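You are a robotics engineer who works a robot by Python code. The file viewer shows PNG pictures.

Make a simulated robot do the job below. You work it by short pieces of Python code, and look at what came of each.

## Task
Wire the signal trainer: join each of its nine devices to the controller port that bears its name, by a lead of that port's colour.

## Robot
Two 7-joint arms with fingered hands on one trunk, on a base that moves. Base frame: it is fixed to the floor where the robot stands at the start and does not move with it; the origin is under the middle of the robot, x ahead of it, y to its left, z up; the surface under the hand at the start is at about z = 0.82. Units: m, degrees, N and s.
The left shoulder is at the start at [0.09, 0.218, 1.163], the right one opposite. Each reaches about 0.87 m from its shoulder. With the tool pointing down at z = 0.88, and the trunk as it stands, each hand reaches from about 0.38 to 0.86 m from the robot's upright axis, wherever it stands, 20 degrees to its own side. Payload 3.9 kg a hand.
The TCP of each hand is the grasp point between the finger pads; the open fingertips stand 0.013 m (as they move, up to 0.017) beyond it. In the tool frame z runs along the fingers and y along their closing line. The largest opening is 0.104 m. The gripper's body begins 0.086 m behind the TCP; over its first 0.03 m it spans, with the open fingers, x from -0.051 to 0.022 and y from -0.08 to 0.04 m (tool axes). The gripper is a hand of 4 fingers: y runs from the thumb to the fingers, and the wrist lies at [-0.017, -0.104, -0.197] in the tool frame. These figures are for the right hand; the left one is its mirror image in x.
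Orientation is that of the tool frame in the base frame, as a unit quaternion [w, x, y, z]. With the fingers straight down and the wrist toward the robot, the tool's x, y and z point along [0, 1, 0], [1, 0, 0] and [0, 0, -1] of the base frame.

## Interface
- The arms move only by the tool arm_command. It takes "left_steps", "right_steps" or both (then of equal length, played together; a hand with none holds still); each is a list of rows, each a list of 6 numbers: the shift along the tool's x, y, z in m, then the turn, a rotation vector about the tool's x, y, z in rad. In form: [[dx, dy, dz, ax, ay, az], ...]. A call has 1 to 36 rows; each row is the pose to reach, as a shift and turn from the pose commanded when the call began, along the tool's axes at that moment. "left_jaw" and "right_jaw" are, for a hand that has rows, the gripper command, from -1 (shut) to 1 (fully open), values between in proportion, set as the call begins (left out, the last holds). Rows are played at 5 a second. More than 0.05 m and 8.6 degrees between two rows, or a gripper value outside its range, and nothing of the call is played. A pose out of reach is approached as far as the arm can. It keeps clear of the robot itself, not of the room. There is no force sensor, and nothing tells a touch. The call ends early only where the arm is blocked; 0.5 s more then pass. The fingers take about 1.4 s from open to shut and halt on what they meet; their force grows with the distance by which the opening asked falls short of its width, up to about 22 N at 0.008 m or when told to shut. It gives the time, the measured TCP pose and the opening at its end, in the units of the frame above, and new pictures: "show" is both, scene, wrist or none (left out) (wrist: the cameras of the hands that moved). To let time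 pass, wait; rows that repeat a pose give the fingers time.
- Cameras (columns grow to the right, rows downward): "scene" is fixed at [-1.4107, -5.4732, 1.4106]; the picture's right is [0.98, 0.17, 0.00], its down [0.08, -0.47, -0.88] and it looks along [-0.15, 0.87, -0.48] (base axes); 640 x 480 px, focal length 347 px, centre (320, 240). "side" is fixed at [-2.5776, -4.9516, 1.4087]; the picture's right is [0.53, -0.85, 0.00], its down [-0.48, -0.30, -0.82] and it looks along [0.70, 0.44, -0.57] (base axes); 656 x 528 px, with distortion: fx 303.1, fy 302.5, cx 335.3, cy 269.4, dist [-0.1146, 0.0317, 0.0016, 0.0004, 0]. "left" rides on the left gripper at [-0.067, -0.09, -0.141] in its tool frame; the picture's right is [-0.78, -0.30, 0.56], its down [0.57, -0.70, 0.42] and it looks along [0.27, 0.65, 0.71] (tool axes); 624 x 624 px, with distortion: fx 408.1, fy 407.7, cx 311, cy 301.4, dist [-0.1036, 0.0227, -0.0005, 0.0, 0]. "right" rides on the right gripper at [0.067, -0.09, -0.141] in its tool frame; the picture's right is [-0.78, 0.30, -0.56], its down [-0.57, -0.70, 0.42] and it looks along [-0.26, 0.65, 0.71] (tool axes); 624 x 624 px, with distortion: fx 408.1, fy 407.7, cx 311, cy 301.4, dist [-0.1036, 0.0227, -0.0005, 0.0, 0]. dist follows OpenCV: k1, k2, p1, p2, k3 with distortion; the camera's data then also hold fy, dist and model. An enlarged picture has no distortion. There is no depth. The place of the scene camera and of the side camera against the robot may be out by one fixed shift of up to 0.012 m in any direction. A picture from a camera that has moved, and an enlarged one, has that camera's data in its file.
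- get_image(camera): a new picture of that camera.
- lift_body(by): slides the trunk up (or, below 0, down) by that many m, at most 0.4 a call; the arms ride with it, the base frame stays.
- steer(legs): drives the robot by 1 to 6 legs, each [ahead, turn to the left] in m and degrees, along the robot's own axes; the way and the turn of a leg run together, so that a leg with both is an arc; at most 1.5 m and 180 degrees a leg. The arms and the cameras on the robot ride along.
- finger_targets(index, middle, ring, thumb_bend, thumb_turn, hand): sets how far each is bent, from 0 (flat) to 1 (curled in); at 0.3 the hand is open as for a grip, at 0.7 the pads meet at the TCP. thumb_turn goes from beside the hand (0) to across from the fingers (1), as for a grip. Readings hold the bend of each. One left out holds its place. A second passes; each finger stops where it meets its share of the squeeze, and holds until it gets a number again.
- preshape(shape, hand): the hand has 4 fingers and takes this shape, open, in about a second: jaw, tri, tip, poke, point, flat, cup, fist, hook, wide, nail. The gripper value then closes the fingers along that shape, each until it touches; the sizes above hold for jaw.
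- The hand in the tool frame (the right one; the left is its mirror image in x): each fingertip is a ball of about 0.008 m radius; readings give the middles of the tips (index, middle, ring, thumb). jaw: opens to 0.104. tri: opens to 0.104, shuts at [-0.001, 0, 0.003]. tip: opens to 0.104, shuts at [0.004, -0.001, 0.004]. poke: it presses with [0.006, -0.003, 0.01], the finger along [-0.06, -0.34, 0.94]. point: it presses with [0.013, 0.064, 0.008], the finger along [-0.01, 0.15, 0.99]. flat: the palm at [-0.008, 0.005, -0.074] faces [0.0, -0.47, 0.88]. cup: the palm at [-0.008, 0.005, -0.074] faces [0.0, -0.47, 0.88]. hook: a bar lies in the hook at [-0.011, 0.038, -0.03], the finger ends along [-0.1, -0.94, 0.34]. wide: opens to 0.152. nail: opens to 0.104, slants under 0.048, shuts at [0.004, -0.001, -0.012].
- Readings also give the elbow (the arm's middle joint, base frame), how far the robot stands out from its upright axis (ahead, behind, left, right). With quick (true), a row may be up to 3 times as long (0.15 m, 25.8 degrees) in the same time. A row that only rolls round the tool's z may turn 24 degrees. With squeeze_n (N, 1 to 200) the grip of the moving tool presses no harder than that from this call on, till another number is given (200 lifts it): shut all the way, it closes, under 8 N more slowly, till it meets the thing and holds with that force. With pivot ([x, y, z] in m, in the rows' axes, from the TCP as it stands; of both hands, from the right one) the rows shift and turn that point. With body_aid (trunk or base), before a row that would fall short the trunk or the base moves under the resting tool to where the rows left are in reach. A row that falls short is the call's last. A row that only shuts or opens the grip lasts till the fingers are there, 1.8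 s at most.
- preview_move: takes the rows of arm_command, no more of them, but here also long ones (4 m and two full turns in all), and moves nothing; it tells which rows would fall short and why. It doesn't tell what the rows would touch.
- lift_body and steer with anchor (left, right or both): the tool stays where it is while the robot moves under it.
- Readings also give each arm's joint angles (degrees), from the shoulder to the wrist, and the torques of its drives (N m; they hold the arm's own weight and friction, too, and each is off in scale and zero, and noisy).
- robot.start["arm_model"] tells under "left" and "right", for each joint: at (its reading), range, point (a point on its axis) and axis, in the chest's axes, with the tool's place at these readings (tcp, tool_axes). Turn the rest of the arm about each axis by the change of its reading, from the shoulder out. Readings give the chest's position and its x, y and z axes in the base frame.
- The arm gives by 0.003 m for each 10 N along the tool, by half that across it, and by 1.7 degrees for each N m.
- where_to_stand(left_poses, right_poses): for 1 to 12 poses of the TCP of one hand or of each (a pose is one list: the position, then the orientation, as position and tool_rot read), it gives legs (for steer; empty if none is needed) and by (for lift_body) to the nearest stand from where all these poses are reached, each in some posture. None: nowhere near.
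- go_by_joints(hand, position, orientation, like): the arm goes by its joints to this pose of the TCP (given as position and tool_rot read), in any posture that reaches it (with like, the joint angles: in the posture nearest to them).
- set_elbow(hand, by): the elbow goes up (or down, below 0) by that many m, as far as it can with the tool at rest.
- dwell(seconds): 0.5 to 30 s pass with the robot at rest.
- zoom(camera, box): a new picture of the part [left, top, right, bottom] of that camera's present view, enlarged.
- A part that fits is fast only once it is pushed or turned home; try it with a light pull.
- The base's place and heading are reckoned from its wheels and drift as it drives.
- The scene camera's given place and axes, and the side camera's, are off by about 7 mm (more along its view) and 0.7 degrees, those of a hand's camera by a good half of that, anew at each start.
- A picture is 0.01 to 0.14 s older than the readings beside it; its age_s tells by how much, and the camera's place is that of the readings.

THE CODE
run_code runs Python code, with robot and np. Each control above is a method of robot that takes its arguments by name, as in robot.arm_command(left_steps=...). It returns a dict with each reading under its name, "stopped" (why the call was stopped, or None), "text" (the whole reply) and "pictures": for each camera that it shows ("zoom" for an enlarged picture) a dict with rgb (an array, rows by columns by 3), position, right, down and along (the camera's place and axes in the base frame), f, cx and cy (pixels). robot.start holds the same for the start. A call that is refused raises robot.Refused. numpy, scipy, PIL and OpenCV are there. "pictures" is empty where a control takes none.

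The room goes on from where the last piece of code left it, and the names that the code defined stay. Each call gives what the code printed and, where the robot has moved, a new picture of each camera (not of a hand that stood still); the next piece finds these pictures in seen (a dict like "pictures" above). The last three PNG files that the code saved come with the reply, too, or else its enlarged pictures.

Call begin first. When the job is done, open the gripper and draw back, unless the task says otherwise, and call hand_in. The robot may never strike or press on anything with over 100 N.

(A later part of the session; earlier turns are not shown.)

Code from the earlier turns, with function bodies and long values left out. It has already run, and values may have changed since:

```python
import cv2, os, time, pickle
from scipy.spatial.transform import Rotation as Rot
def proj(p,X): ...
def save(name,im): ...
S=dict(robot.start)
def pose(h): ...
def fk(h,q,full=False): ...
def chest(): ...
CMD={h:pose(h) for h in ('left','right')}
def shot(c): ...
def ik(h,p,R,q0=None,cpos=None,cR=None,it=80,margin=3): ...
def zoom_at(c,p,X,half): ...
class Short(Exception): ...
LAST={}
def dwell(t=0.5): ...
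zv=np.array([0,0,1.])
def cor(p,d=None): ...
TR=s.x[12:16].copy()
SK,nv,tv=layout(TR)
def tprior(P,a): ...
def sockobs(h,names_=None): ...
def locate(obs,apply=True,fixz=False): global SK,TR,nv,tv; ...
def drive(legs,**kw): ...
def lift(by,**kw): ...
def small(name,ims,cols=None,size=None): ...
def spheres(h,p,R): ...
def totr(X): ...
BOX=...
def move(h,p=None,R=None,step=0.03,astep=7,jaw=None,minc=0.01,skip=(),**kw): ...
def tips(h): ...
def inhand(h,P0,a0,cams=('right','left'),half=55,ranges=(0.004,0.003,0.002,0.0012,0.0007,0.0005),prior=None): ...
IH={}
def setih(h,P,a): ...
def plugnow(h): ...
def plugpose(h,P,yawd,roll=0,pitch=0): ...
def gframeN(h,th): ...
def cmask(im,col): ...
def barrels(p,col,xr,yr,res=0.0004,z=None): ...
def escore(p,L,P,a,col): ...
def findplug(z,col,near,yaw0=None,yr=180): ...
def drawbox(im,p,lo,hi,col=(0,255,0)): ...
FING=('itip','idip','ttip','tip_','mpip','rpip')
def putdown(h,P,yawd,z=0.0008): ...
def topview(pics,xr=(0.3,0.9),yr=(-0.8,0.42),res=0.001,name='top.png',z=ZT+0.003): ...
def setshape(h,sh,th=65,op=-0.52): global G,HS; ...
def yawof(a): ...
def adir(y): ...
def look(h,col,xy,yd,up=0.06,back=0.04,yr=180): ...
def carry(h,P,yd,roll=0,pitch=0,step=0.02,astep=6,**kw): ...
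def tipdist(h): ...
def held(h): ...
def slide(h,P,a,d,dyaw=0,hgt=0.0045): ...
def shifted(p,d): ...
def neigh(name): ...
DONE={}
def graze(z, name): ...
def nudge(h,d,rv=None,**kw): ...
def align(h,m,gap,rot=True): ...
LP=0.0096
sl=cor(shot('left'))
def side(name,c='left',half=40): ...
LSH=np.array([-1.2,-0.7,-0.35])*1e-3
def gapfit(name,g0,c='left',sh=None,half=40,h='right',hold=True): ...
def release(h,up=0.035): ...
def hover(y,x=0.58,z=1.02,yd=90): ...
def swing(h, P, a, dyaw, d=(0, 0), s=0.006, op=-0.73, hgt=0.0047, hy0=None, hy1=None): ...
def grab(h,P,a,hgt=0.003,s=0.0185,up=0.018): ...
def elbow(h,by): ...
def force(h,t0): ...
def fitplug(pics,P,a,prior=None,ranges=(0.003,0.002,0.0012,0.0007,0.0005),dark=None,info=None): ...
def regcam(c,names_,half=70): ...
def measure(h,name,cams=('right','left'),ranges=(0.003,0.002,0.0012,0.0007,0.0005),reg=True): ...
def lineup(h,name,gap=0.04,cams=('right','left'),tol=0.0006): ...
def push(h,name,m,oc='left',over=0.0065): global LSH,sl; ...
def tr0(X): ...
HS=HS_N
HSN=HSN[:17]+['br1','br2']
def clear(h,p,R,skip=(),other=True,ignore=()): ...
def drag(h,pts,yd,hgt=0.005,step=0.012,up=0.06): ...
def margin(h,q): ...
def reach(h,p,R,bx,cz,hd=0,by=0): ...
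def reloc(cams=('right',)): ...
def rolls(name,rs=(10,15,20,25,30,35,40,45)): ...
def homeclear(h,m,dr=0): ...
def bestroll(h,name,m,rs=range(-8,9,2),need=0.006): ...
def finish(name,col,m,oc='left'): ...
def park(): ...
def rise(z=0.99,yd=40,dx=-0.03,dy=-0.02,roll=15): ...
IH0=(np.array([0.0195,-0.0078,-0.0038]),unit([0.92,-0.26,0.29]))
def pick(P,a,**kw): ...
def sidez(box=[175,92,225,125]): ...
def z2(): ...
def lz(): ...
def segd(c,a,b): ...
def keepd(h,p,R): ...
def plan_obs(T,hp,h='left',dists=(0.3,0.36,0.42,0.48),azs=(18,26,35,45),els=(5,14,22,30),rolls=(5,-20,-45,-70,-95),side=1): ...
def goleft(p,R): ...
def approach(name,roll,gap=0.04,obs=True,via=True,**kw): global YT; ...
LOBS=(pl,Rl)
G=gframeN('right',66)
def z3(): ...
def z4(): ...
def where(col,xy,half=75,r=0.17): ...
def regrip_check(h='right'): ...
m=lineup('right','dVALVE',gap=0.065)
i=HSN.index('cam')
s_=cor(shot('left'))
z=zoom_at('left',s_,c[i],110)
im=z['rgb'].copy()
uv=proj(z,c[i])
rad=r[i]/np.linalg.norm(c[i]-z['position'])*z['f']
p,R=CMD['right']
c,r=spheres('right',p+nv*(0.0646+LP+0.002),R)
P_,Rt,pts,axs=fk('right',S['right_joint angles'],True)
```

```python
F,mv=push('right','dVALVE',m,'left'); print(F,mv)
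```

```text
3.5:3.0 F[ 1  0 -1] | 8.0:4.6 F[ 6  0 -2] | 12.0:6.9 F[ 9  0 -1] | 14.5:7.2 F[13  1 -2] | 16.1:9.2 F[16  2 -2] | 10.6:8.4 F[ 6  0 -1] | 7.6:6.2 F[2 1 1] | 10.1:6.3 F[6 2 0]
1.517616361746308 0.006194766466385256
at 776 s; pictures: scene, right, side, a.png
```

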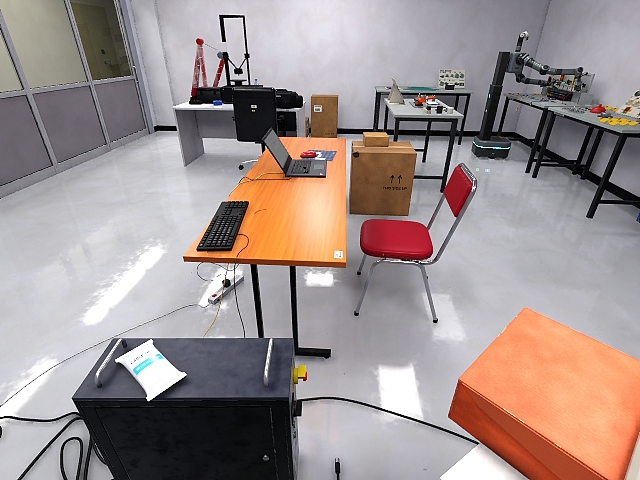

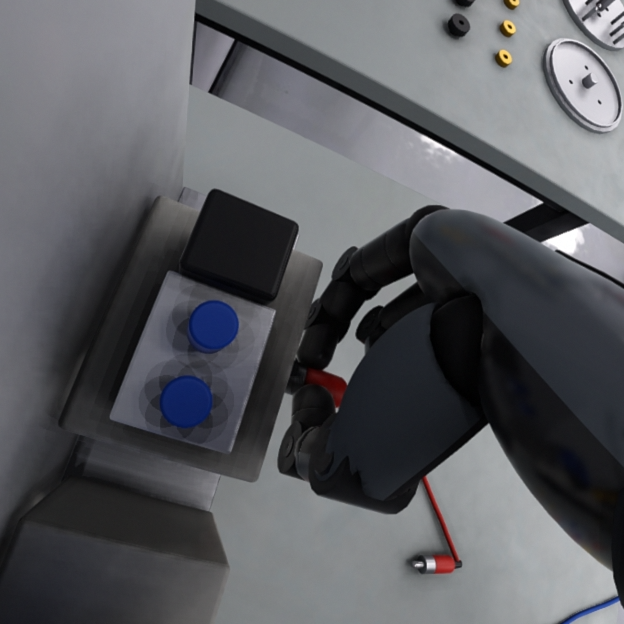

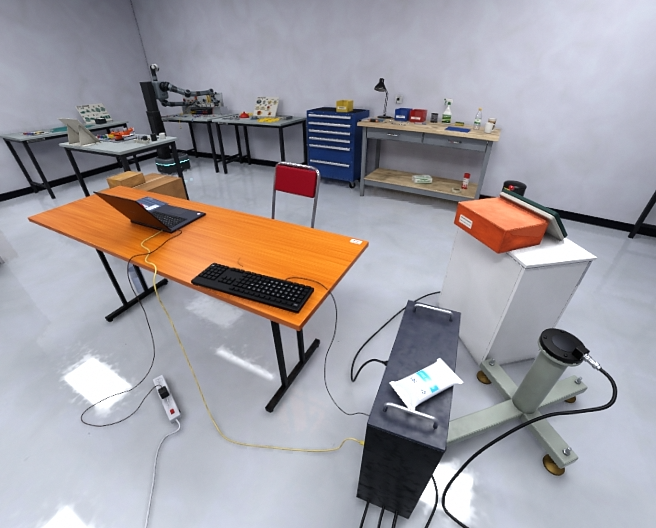

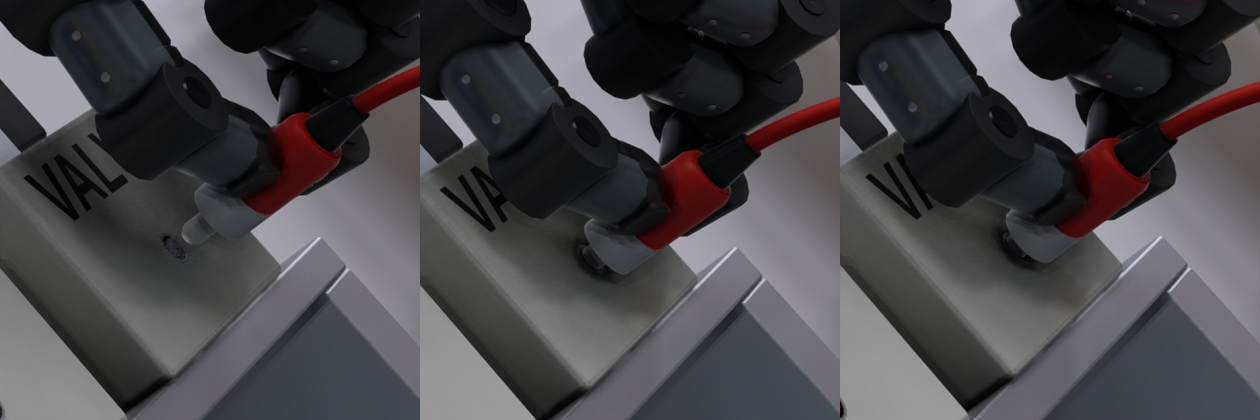

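```python
s_=cor(shot('left')); p,R=pose('right'); c,r=spheres('right',p,R); i=HSN.index('cam')
z1=zoom_at('left',s_,c[i],90); z2_=zoom_at('left',s_,SK['dVALVE']-nv*0.01+zv*0.01,60)
s2=cor(shot('right')); z3_=zoom_at('right',s2,SK['dVALVE']-nv*0.01,75)
zs=robot.zoom(camera='scene',box=[560,60,600,100])['pictures']['zoom']
small('a.png',[z1['rgb'],z2_['rgb'],z3_['rgb'],zs['rgb']],cols=2,size=600)
print({n:(totr(c[k])-totr(SK['dVALVE'])).round(4) for k,n in enumerate(HSN) if n in ('itip','idip','ipip','ttip','tip_','tmcp','cam')})
print(S['right_joint angles'],S['right_joint torques'])
```

```text
{'itip': array([-0.0168,  0.0172, -0.0041]), 'idip': array([-0.0178,  0.0342, -0.0053]), 'ipip': array([-0.0223,  0.0547,  0.009 ]), 'ttip': array([-0.018 , -0.0131,  0.0082]), 'tip_': array([-0.0164, -0.03  ,  0.0224]), 'tmcp': array([-0.0211, -0.0264,  0.0571]), 'cam': array([ 0.0385, -0.0234,  0.1768])}
[44.5, 46.1, -15.8, 45.5, 33.9, -85.5, 90.1] [13.35, 13.84, 3.72, 9.02, -1.06, 1.69, 0.18]
at 776 s; pictures: a.png
```

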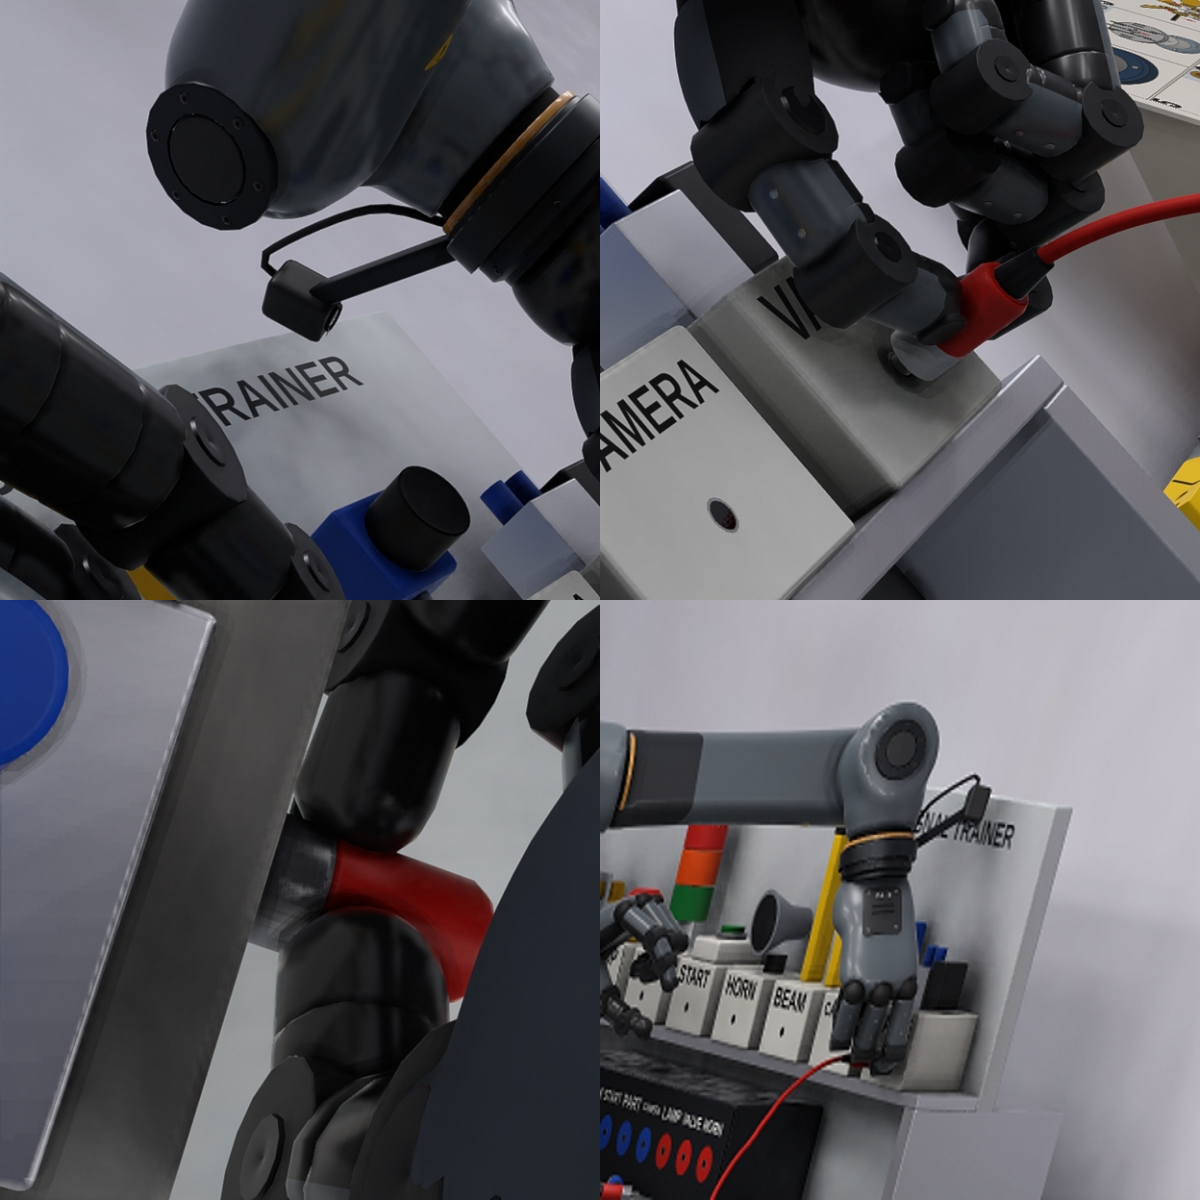

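```python
def push2(name,steps,back=0.003,oc='left',Fmax=27):
    h='right'; nudge(h,-nv*back,step=0.002,minc=None,tol=0.014); dwell()
    t0=np.array(S[h+'_joint torques']); p0,R0=pose(h); p0=p0.copy(); at=0; ims=[]; g=0.002
    for to in steps:
        nudge(h,nv*(to-at),step=0.002,minc=None,tol=0.016); at=to; dwell(); F=force(h,t0); p,R=pose(h)
        print('%.1f: moved'%(at*1e3),((totr(p)-totr(p0))*1e3).round(1),'F',F.round(),'rot',np.degrees(Rot.from_matrix(R@R0.T).as_rotvec()).round(1),'td %.1f'%(tipdist(h)*1e3),end='')
        g=gapfit(name,max(g,0.001),oc); ims.append(LAST['gap'])
        if F[0]>Fmax or g<0.0005: break
    small('a.png',ims[-3:],size=420); return at,t0,g
at,t0,g=push2('dVALVE',(0.006,0.009,0.011,0.013))
```

```text
6.0: moved [ 1.3  2.8 -0.3] F [11.  1. -3.] rot [ 0.   0.2 -0.3] td 23.4  gap 3.91 mm axis(r,u) [-1.6  2.4] inl 39
9.0: moved [ 2.3  3.5 -0.3] F [14.  3. -4.] rot [-0.1  0.3 -0.1] td 23.8  gap 2.72 mm axis(r,u) [-2.6  2.7] inl 36
11.0: moved [ 5.8  2.7 -0.6] F [12.  2. -3.] rot [-0.1  0.3 -0.1] td 23.8  gap 0.21 mm axis(r,u) [-2.3  2. ] inl 35
at 782 s; pictures: scene, right, side, a.png
```

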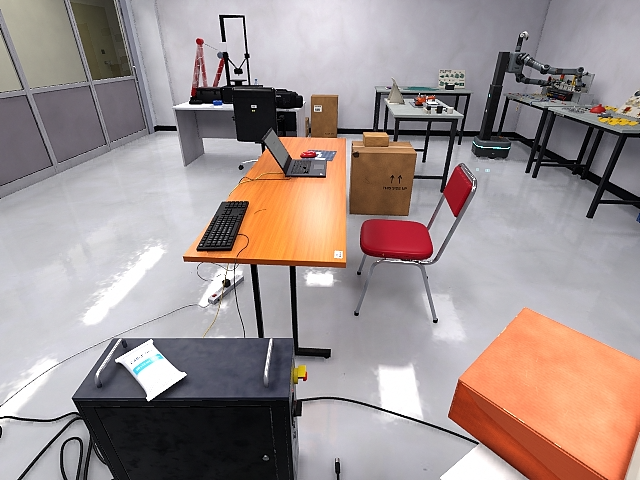

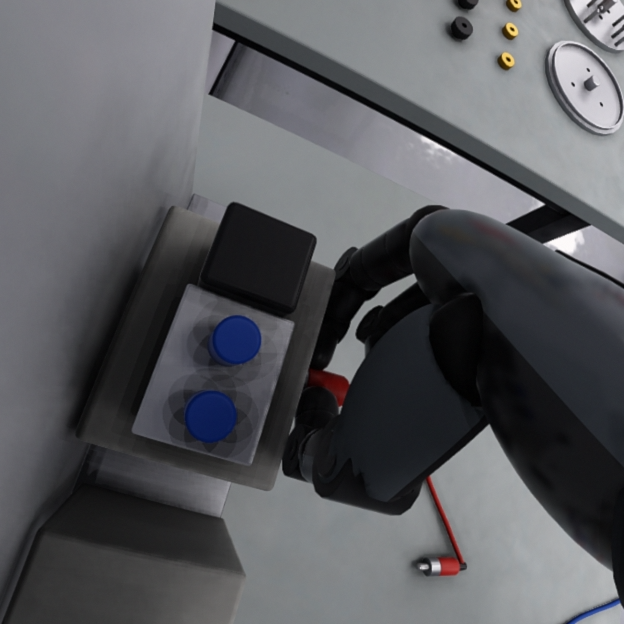

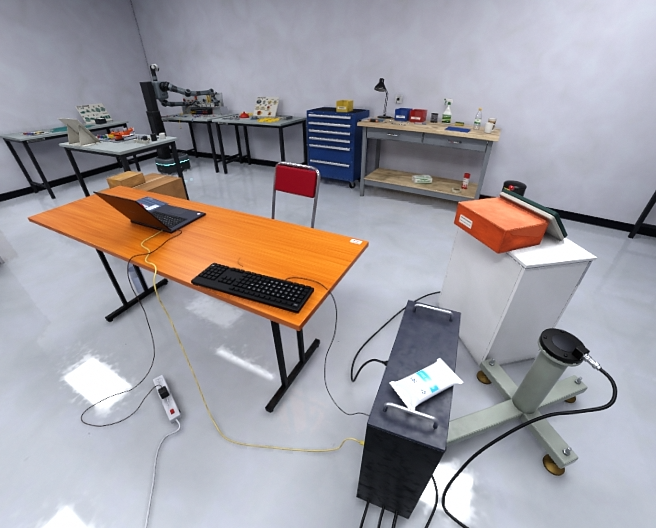

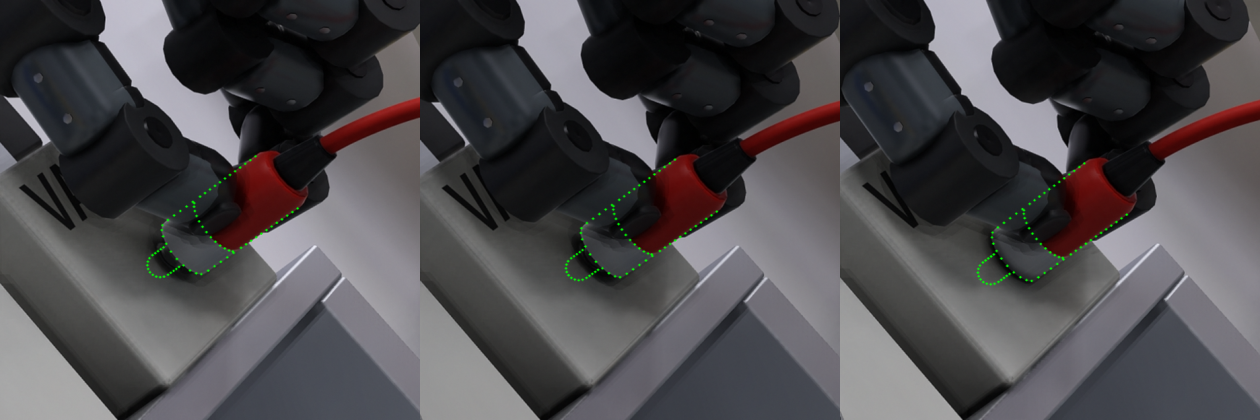

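```python
h='right'
for to in (0.012,0.007,0.004,0.002):
    nudge(h,nv*(to-at),step=0.002,minc=None,tol=0.016); at=to; dwell(); F=force(h,t0); print(to,F.round(1),end=''); g=gapfit('dVALVE',0.0005)
    if F[0]<-3: break
im1=LAST['gap']
nudge(h,nv*(0.0055-at),step=0.002,minc=None,tol=0.016); dwell()
if g<0.0009:
    release('right'); DONE['dVALVE']='r'; dwell(); g=gapfit('dVALVE',0.0003,hold=False); small('a.png',[im1,LAST['gap']],size=450)
```

```text
0.012 [13.7  3.  -4.5]  gap 0.14 mm axis(r,u) [-2.3  2.1] inl 35
0.007 [ 3.8  0.1 -2.4]  gap -0.63 mm axis(r,u) [-0.   2.2] inl 30
0.004 [-1.6 -0.5 -1.6]  gap 0.00 mm axis(r,u) [-1.2  1.1] inl 33
0.002 [-3.9 -0.6 -0.9]  gap -0.53 mm axis(r,u) [-2.   1.4] inl 33
  gap 0.68 mm axis(r,u) [-1.1  2. ] inl 48
at 793 s; pictures: scene, right, side, a.png
```

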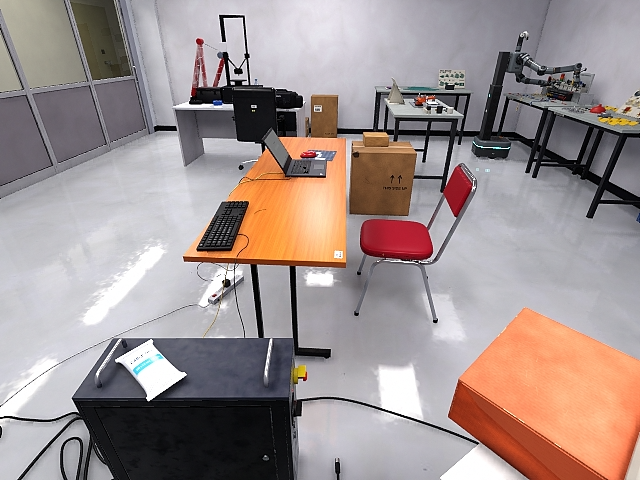

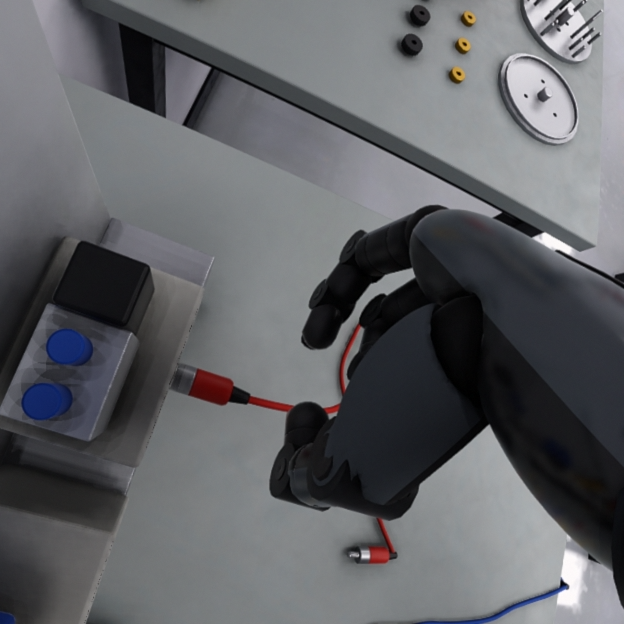

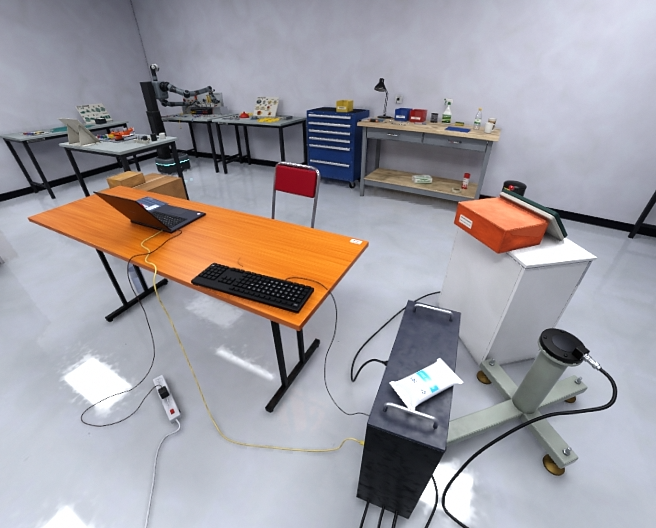

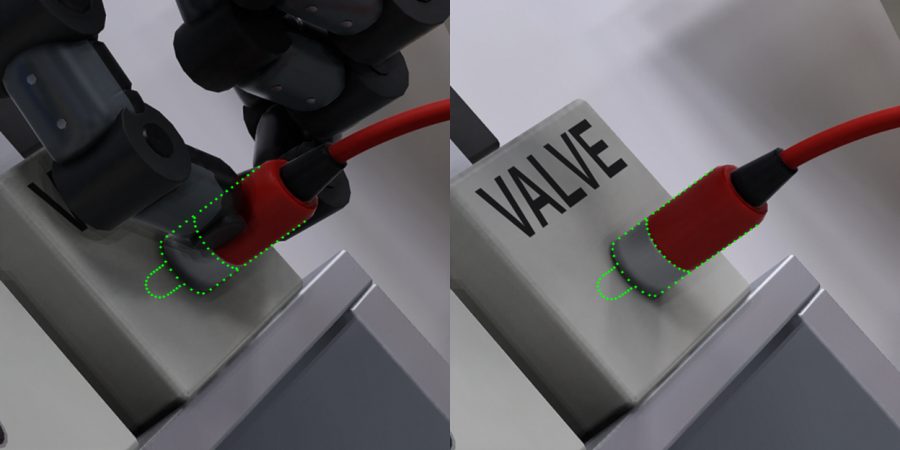

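```python
def push(h,name,m,oc='left',Fgo=19):
    global sl,LSH
    sl=cor(shot(oc)); LSH=LAST['sh'][oc]; e=m[2]; ims=[]; log=[]
    c=clear(h,CMD[h][0]+nv*(-e[0]+LP+0.002),CMD[h][1],skip=FING+('tmcp','ipip'))
    if c[0]<-0.002: raise Short(f'clearance at home {c}')
    nudge(h,nv*(-e[0]-0.005)-0.5*(tv*e[1]+zv*e[2]),step=0.008,minc=None); nudge(h,nv*0.003,step=0.002,minc=None); dwell()
    t0=np.array(S[h+'_joint torques']); p0=pose(h)[0].copy(); at=-0.002; ims.append(side(name,oc)['rgb'])
    def go(to,st=0.002):
        nonlocal at
        nudge(h,nv*(to-at),step=st,minc=None,tol=0.017); at=to; dwell(); F=force(h,t0)
        mv=(pose(h)[0]-p0)@nv-0.002; log.append('%.1f:%.1f F%s'%(at*1e3,mv*1e3,F.round().astype(int))); LAST['at']=at; LAST['t0']=t0; return F,mv
    F,mv=go(0.0035)
    if F[0]>7:
        ims.append(side(name,oc)['rgb']); go(-0.008); small('a.png',ims,size=450); print(log); raise Short('pin met the face')
    for to in (0.008,0.012,0.0145,0.016,0.0175,0.019,0.0205,0.022):
        F,mv=go(to)
        if F[0]>24 or (to>0.0155 and F[0]>Fgo-3 and mv>0.0105) or (to>0.0155 and F[0]>Fgo): break
    ims.append(side(name,oc)['rgb'])
    to=max(at-0.007,LP+0.001); F,mv=go(to,0.003)
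    while F[0]>-2.5 and at>LP-0.0035: F,mv=go(at-0.002)
    ims.append(side(name,oc)['rgb']); LAST['pull']=(F[0],mv); go(at+0.0025)
    print(' | '.join(log)); small('a.png',ims,size=420); LAST['pushims']=ims
    return LAST['pull']
p,R=CMD['right']; move('right',p+[-0.05,0,0.04],R,verbose=False)
goleft(*LOBS); print(CMD['left'][0])
sh=[hover(-0.55,0.62),hover(-0.42,0.62),hover(-0.27,0.62),hover(-0.15,0.62,1.04)]
topview(sh,xr=(0.3,0.9),yr=(-0.8,0.2),res=0.0008); 
```

```text
[0.4387 0.1594 1.0022]
Traceback (most recent call last):
  File "code98", line 27, in <module>
    sh=[hover(-0.55,0.62),hover(-0.42,0.62),hover(-0.27,0.62),hover(-0.15,0.62,1.04)]
                                                              ~~~~~^^^^^^^^^^^^^^^^^
  File "code42", line 4, in hover
    p,R=gpose(G,[x,y,z],yd); move('right',p,R,verbose=False); dwell(); return shot('right')
                             ~~~~^^^^^^^^^^^^^^^^^^^^^^^^^^^
  File "code18", line 30, in move
    return play(h,path,jaw=jaw,**kw)
  File "code16", line 12, in play
    if not t.startswith('every row is in reach'): raise Short('preview: '+t)
                                                  ^^^^^^^^^^^^^^^^^^^^^^^^^^
Short: preview: right hand would fall short: row 1, 2, 3, 4, 5 (row 1: the arm would meet the robot's body; short by 0.02 m and 0.0 degrees; the last pose is in reach with the trunk moved by -0.05 m; with body_aid the robot looks for a place from which the rows are in reach)
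right fingertips at the last pose, as now bent (base frame): [[0.639, -0.15, 1.041], [0.611, -0.176, 1.066], [0.602, -0.195, 1.066], [0.598, -0.147, 1.042]]
at 808 s; pictures: scene, right, left, side
```

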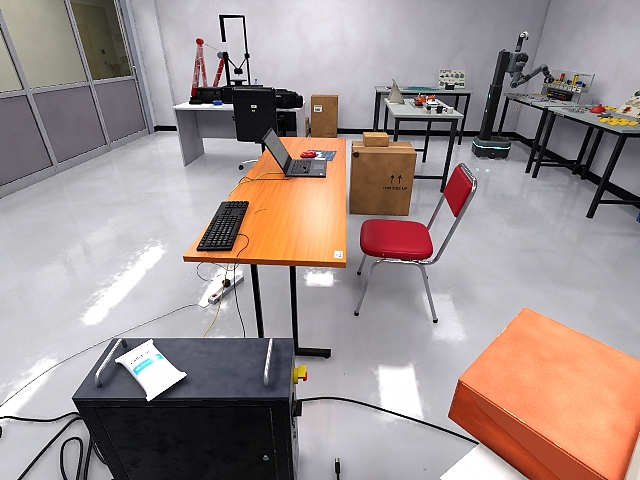

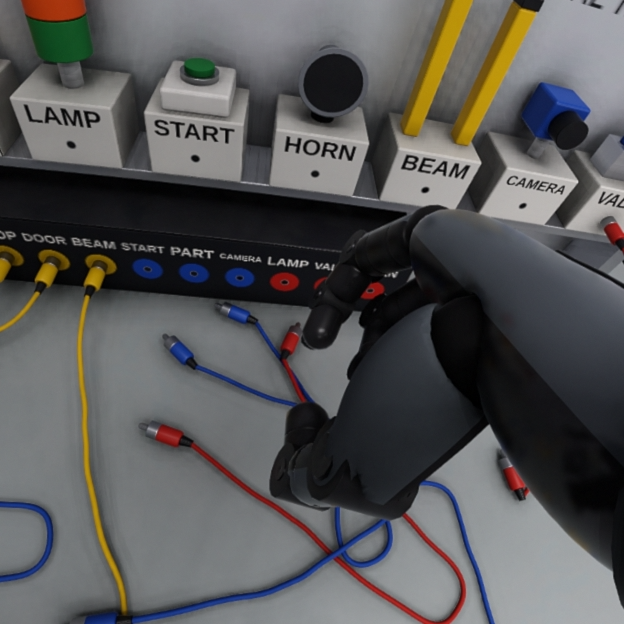

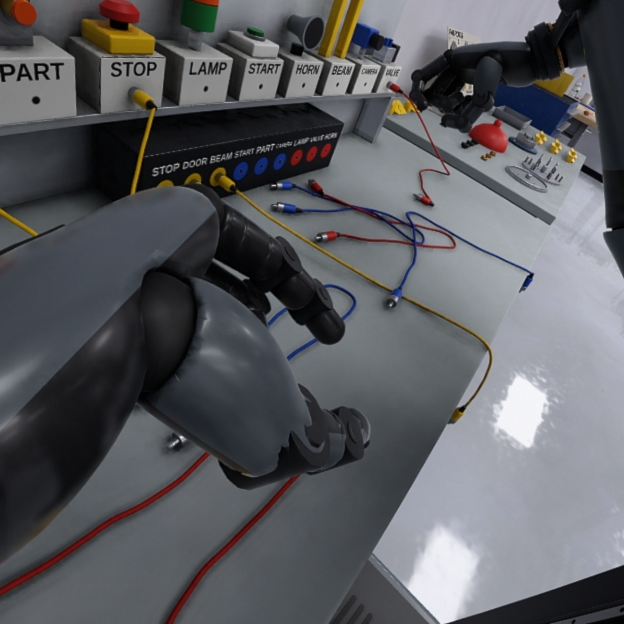

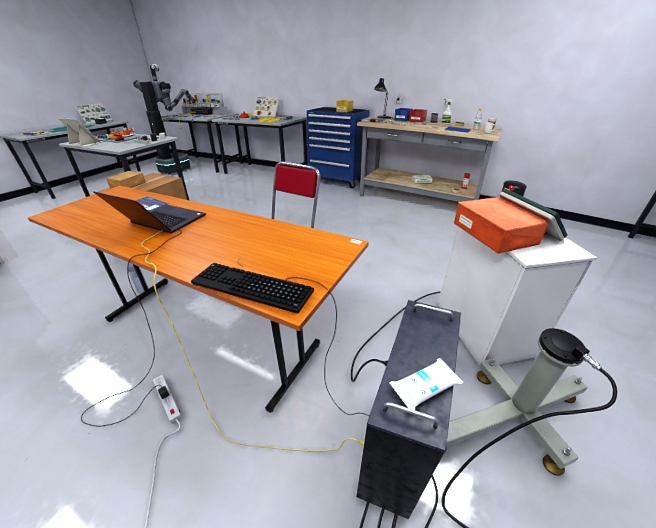

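```python
print(S['robot x, y, heading'],S['chest position'],CMD['left'][0],CMD['right'][0])
p,R=CMD['left']
drive([[-0.08,0]]); reloc(('right',)); print(TR, CMD['left'][0],CMD['right'][0])
```

```text
[0.1972, 0.0007, -0.3] [0.2005, -0.0004, 1.2805] [0.4387 0.1594 1.0022] [ 0.6206 -0.2691  1.0065]
base [0.1195, -0.0015, -0.3] None [0.1196, -0.0005, 1.2808]
locate n 10 rms 0.046 change mm [-0.52 -1.39 -1.57  1.18]
[ 0.792  -0.1695  0.8607  0.0864] [0.3556 0.1592 1.0016] [ 0.5357 -0.268   1.0089]
at 810 s; pictures: scene, right, left, side, a.png
```

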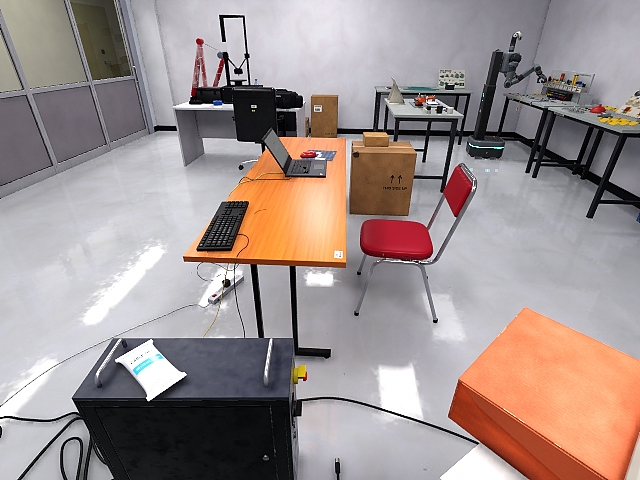

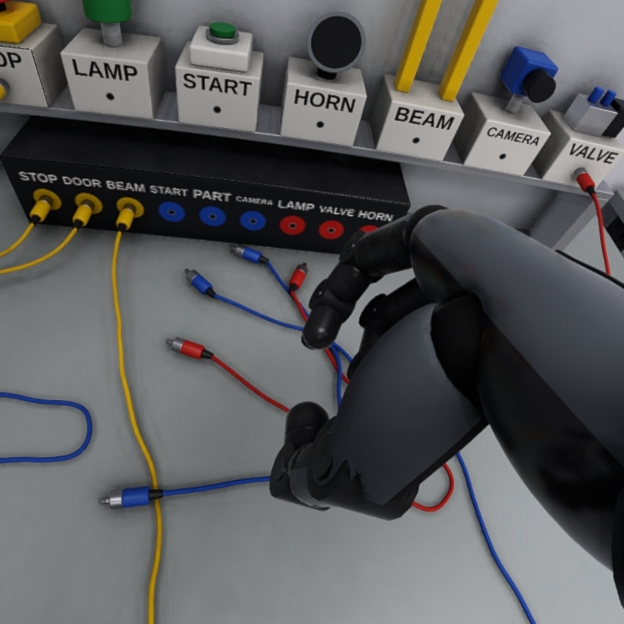

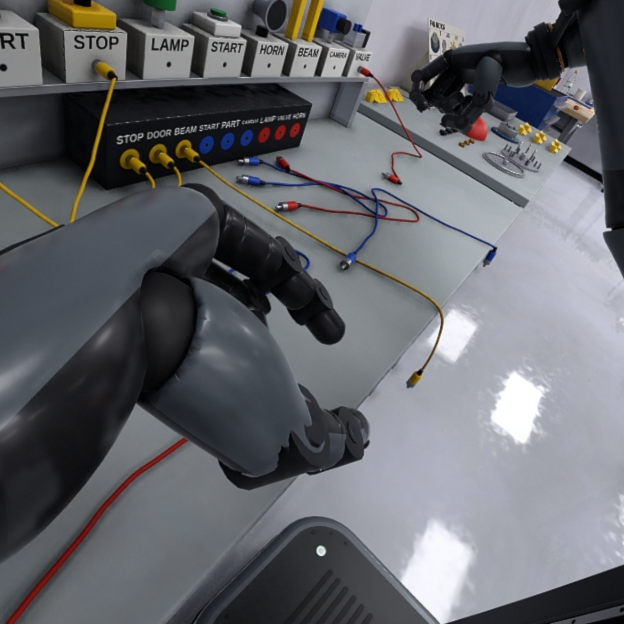

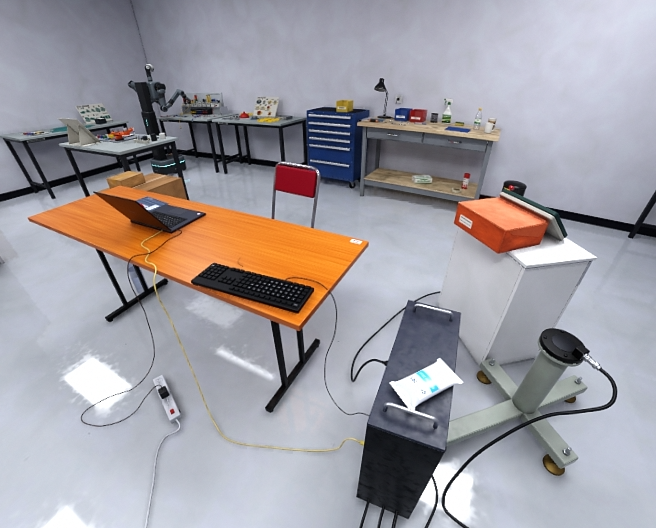

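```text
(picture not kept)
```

```python
sh=[shot('right')]
for y,x,z in ((-0.42,0.58,1.02),(-0.58,0.58,1.02),(-0.68,0.56,1.02),(-0.33,0.5,1.0),(-0.2,0.56,1.0)):
    try: sh.append(hover(y,x,z))
    except Short as e: print(y,str(e)[:100])
topview(sh,xr=(0.3,0.9),yr=(-0.8,0.2),res=0.0008); 
```

```text
at 822 s; pictures: scene, right, side, top.png
```

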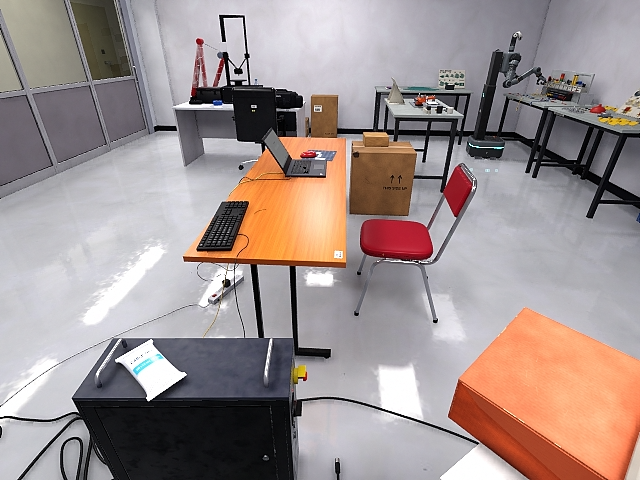

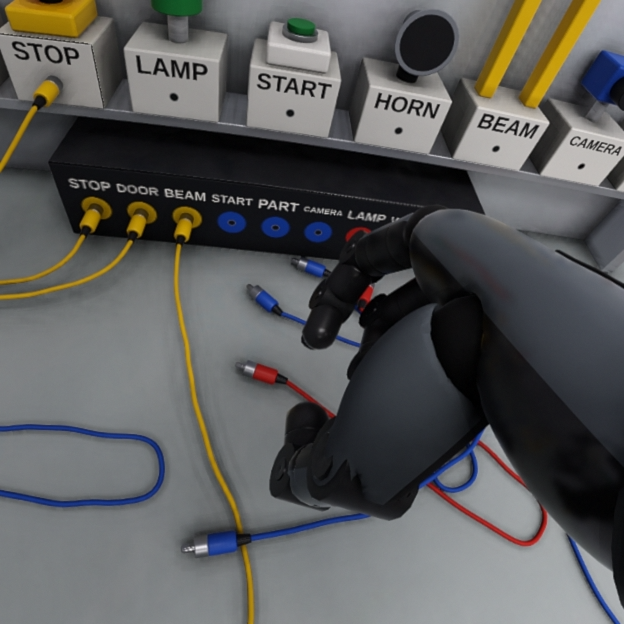

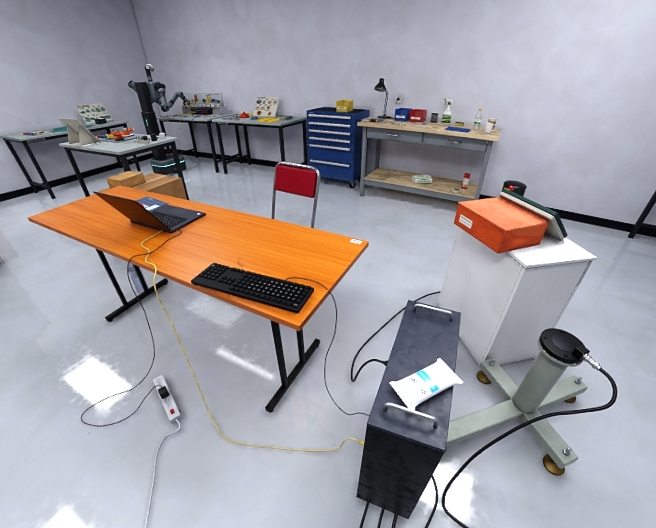

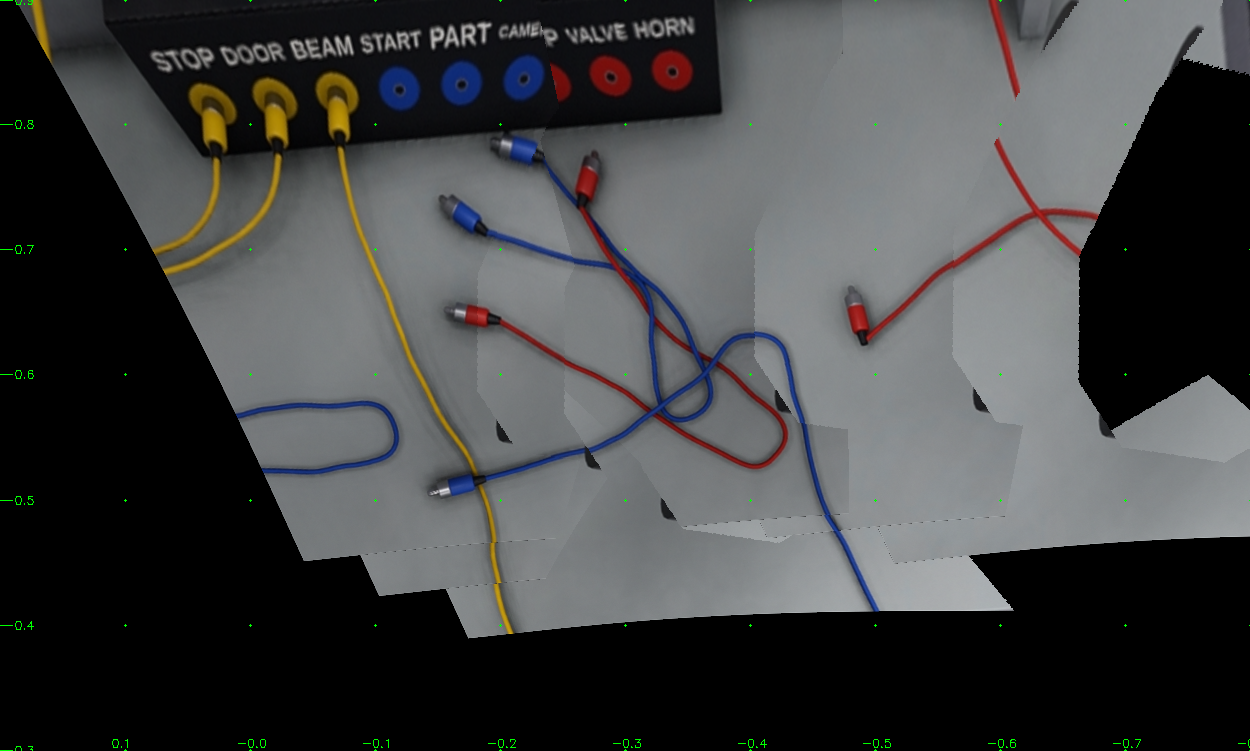

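```python
print(IH0, np.degrees(np.arctan2(IH0[1][0],IH0[1][2])), G)
setshape('right','nail',66)
P,a=look('right','b',[0.511,-0.168],105,back=0.04,up=0.06); save('a.png',LAST['look'])
```

```text
(array([ 0.0195, -0.0078, -0.0038]), array([ 0.9209, -0.2602,  0.2903])) 72.50424212281358 (array([ 0.0045, -0.001 , -0.0127]), array([[ 0.8797, -0.2471,  0.4062],
       [-0.2478, -0.9674, -0.0519],
       [ 0.4058, -0.055 , -0.9123]]))
found [ 0.5063 -0.1502  0.8277] yaw 104.8 pitch -1.1 inl 71 76
at 824 s; pictures: scene, right, side, a.png
```

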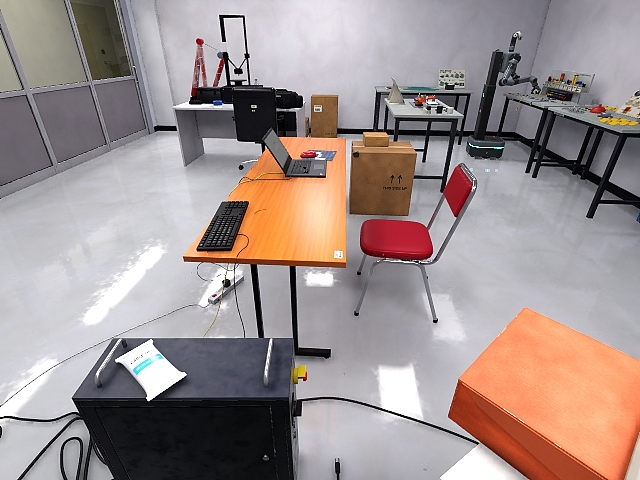

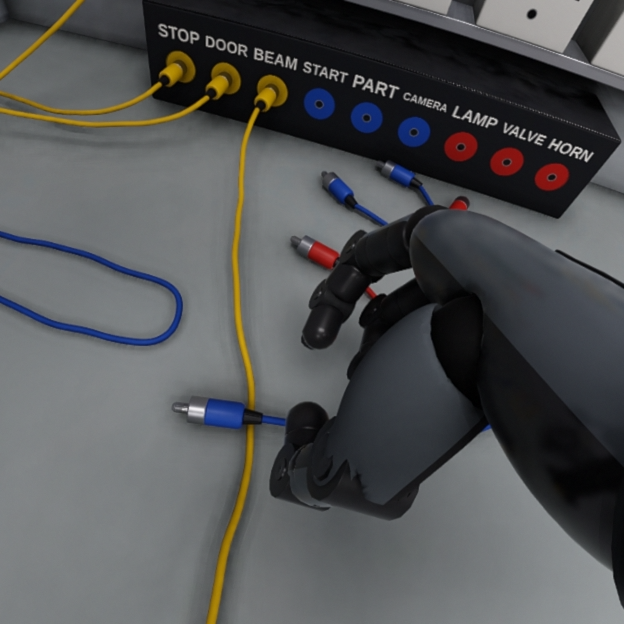

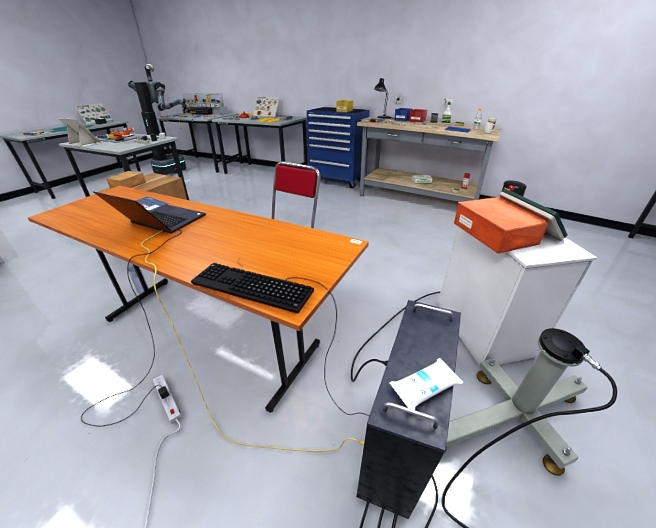

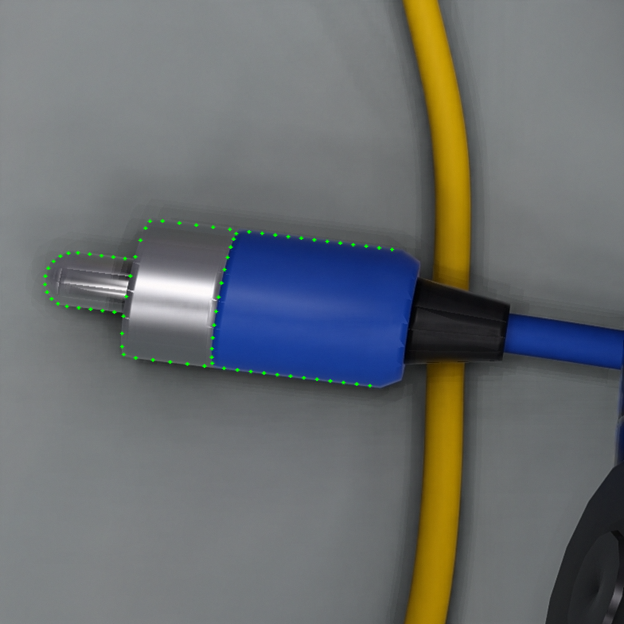

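```python
pick(P,a,s=0.017)
p,R=CMD['right']; move('right',p+[0,0,0.03],R,step=0.01,verbose=False); dwell()
save('a.png',regrip_check())
def feas(P,yd,roll=0,pitch=0):
    p,R=plugpose('right',np.array(P,float),yd,roll,pitch); q,e,pts=ik('right',p,R); return (round(e,4),q.round().astype(int).tolist(),clear('right',p,R)[0])
for P_,yd,ro,pi in (((0.56,-0.30,1.1),90,0,-10),((0.58,-0.36,1.25),75,0,-35),((0.58,-0.42,1.42),60,0,-55),((0.58,-0.42,1.42),90,0,-55),((0.58,-0.42,1.42),30,0,-55)): print(P_,yd,pi,feas(P_,yd,ro,pi))
```

```text
grab err [ 1.1 -0.  -0.1] w 0.0087 0.0065 tipdist 24.8
in tool [12.2 -4.8 -2.2] [ 0.8073 -0.2556  0.5319] theta 56.6 inl 29 td 23.5
(0.56, -0.3, 1.1) 90 -10 (np.float64(0.0), [-21, 48, 26, 139, 73, -70, 50], 0.2379)
(0.58, -0.36, 1.25) 75 -35 (np.float64(0.0002), [0, 35, 45, 133, 82, -90, 69], 0.27)
(0.58, -0.42, 1.42) 60 -55 (np.float64(0.0001), [10, 47, 55, 128, 84, -84, 96], 0.3787)
(0.58, -0.42, 1.42) 90 -55 (np.float64(0.0002), [21, 55, 50, 101, 111, -97, 76], 0.3623)
(0.58, -0.42, 1.42) 30 -55 (np.float64(0.0374), [3, 48, 44, 141, 46, -83, 125], 0.3919)
at 832 s; pictures: scene, right, side, a.png
```

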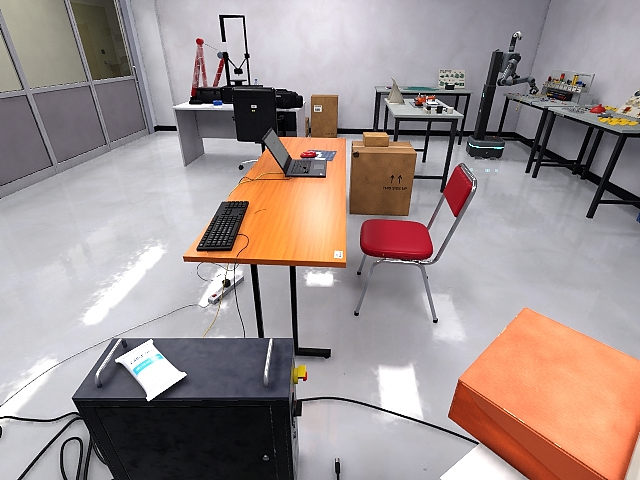

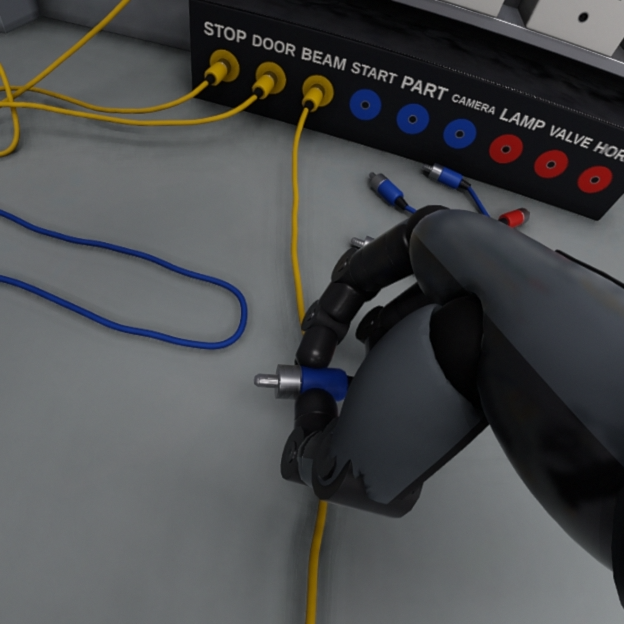

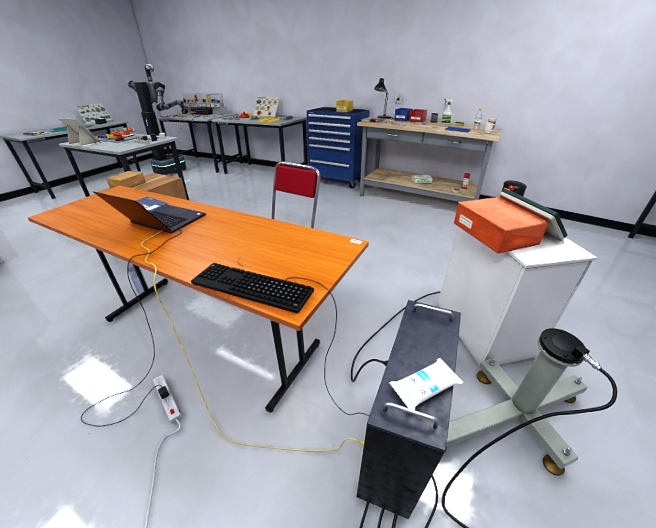

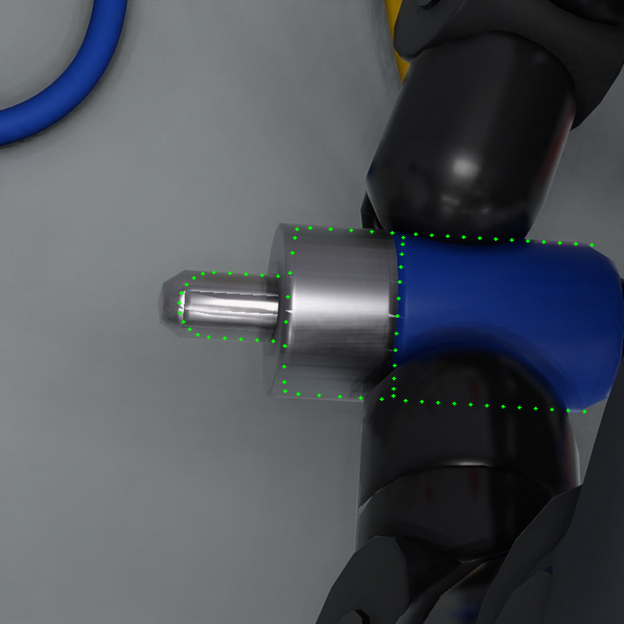

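```python
IH['right']=IH0
ims=[]
for P_,yd,pi in (((0.54,-0.21,0.98),100,0),((0.59,-0.31,1.12),90,-15),((0.60,-0.38,1.27),80,-35)):
    carry('right',P_,yd,pitch=pi,verbose=False); held('right'); dwell(); ims.append(shot('left')['rgb'])
small('a.png',ims,size=500)
```

```text
at 840 s; pictures: scene, right, side, a.png
```

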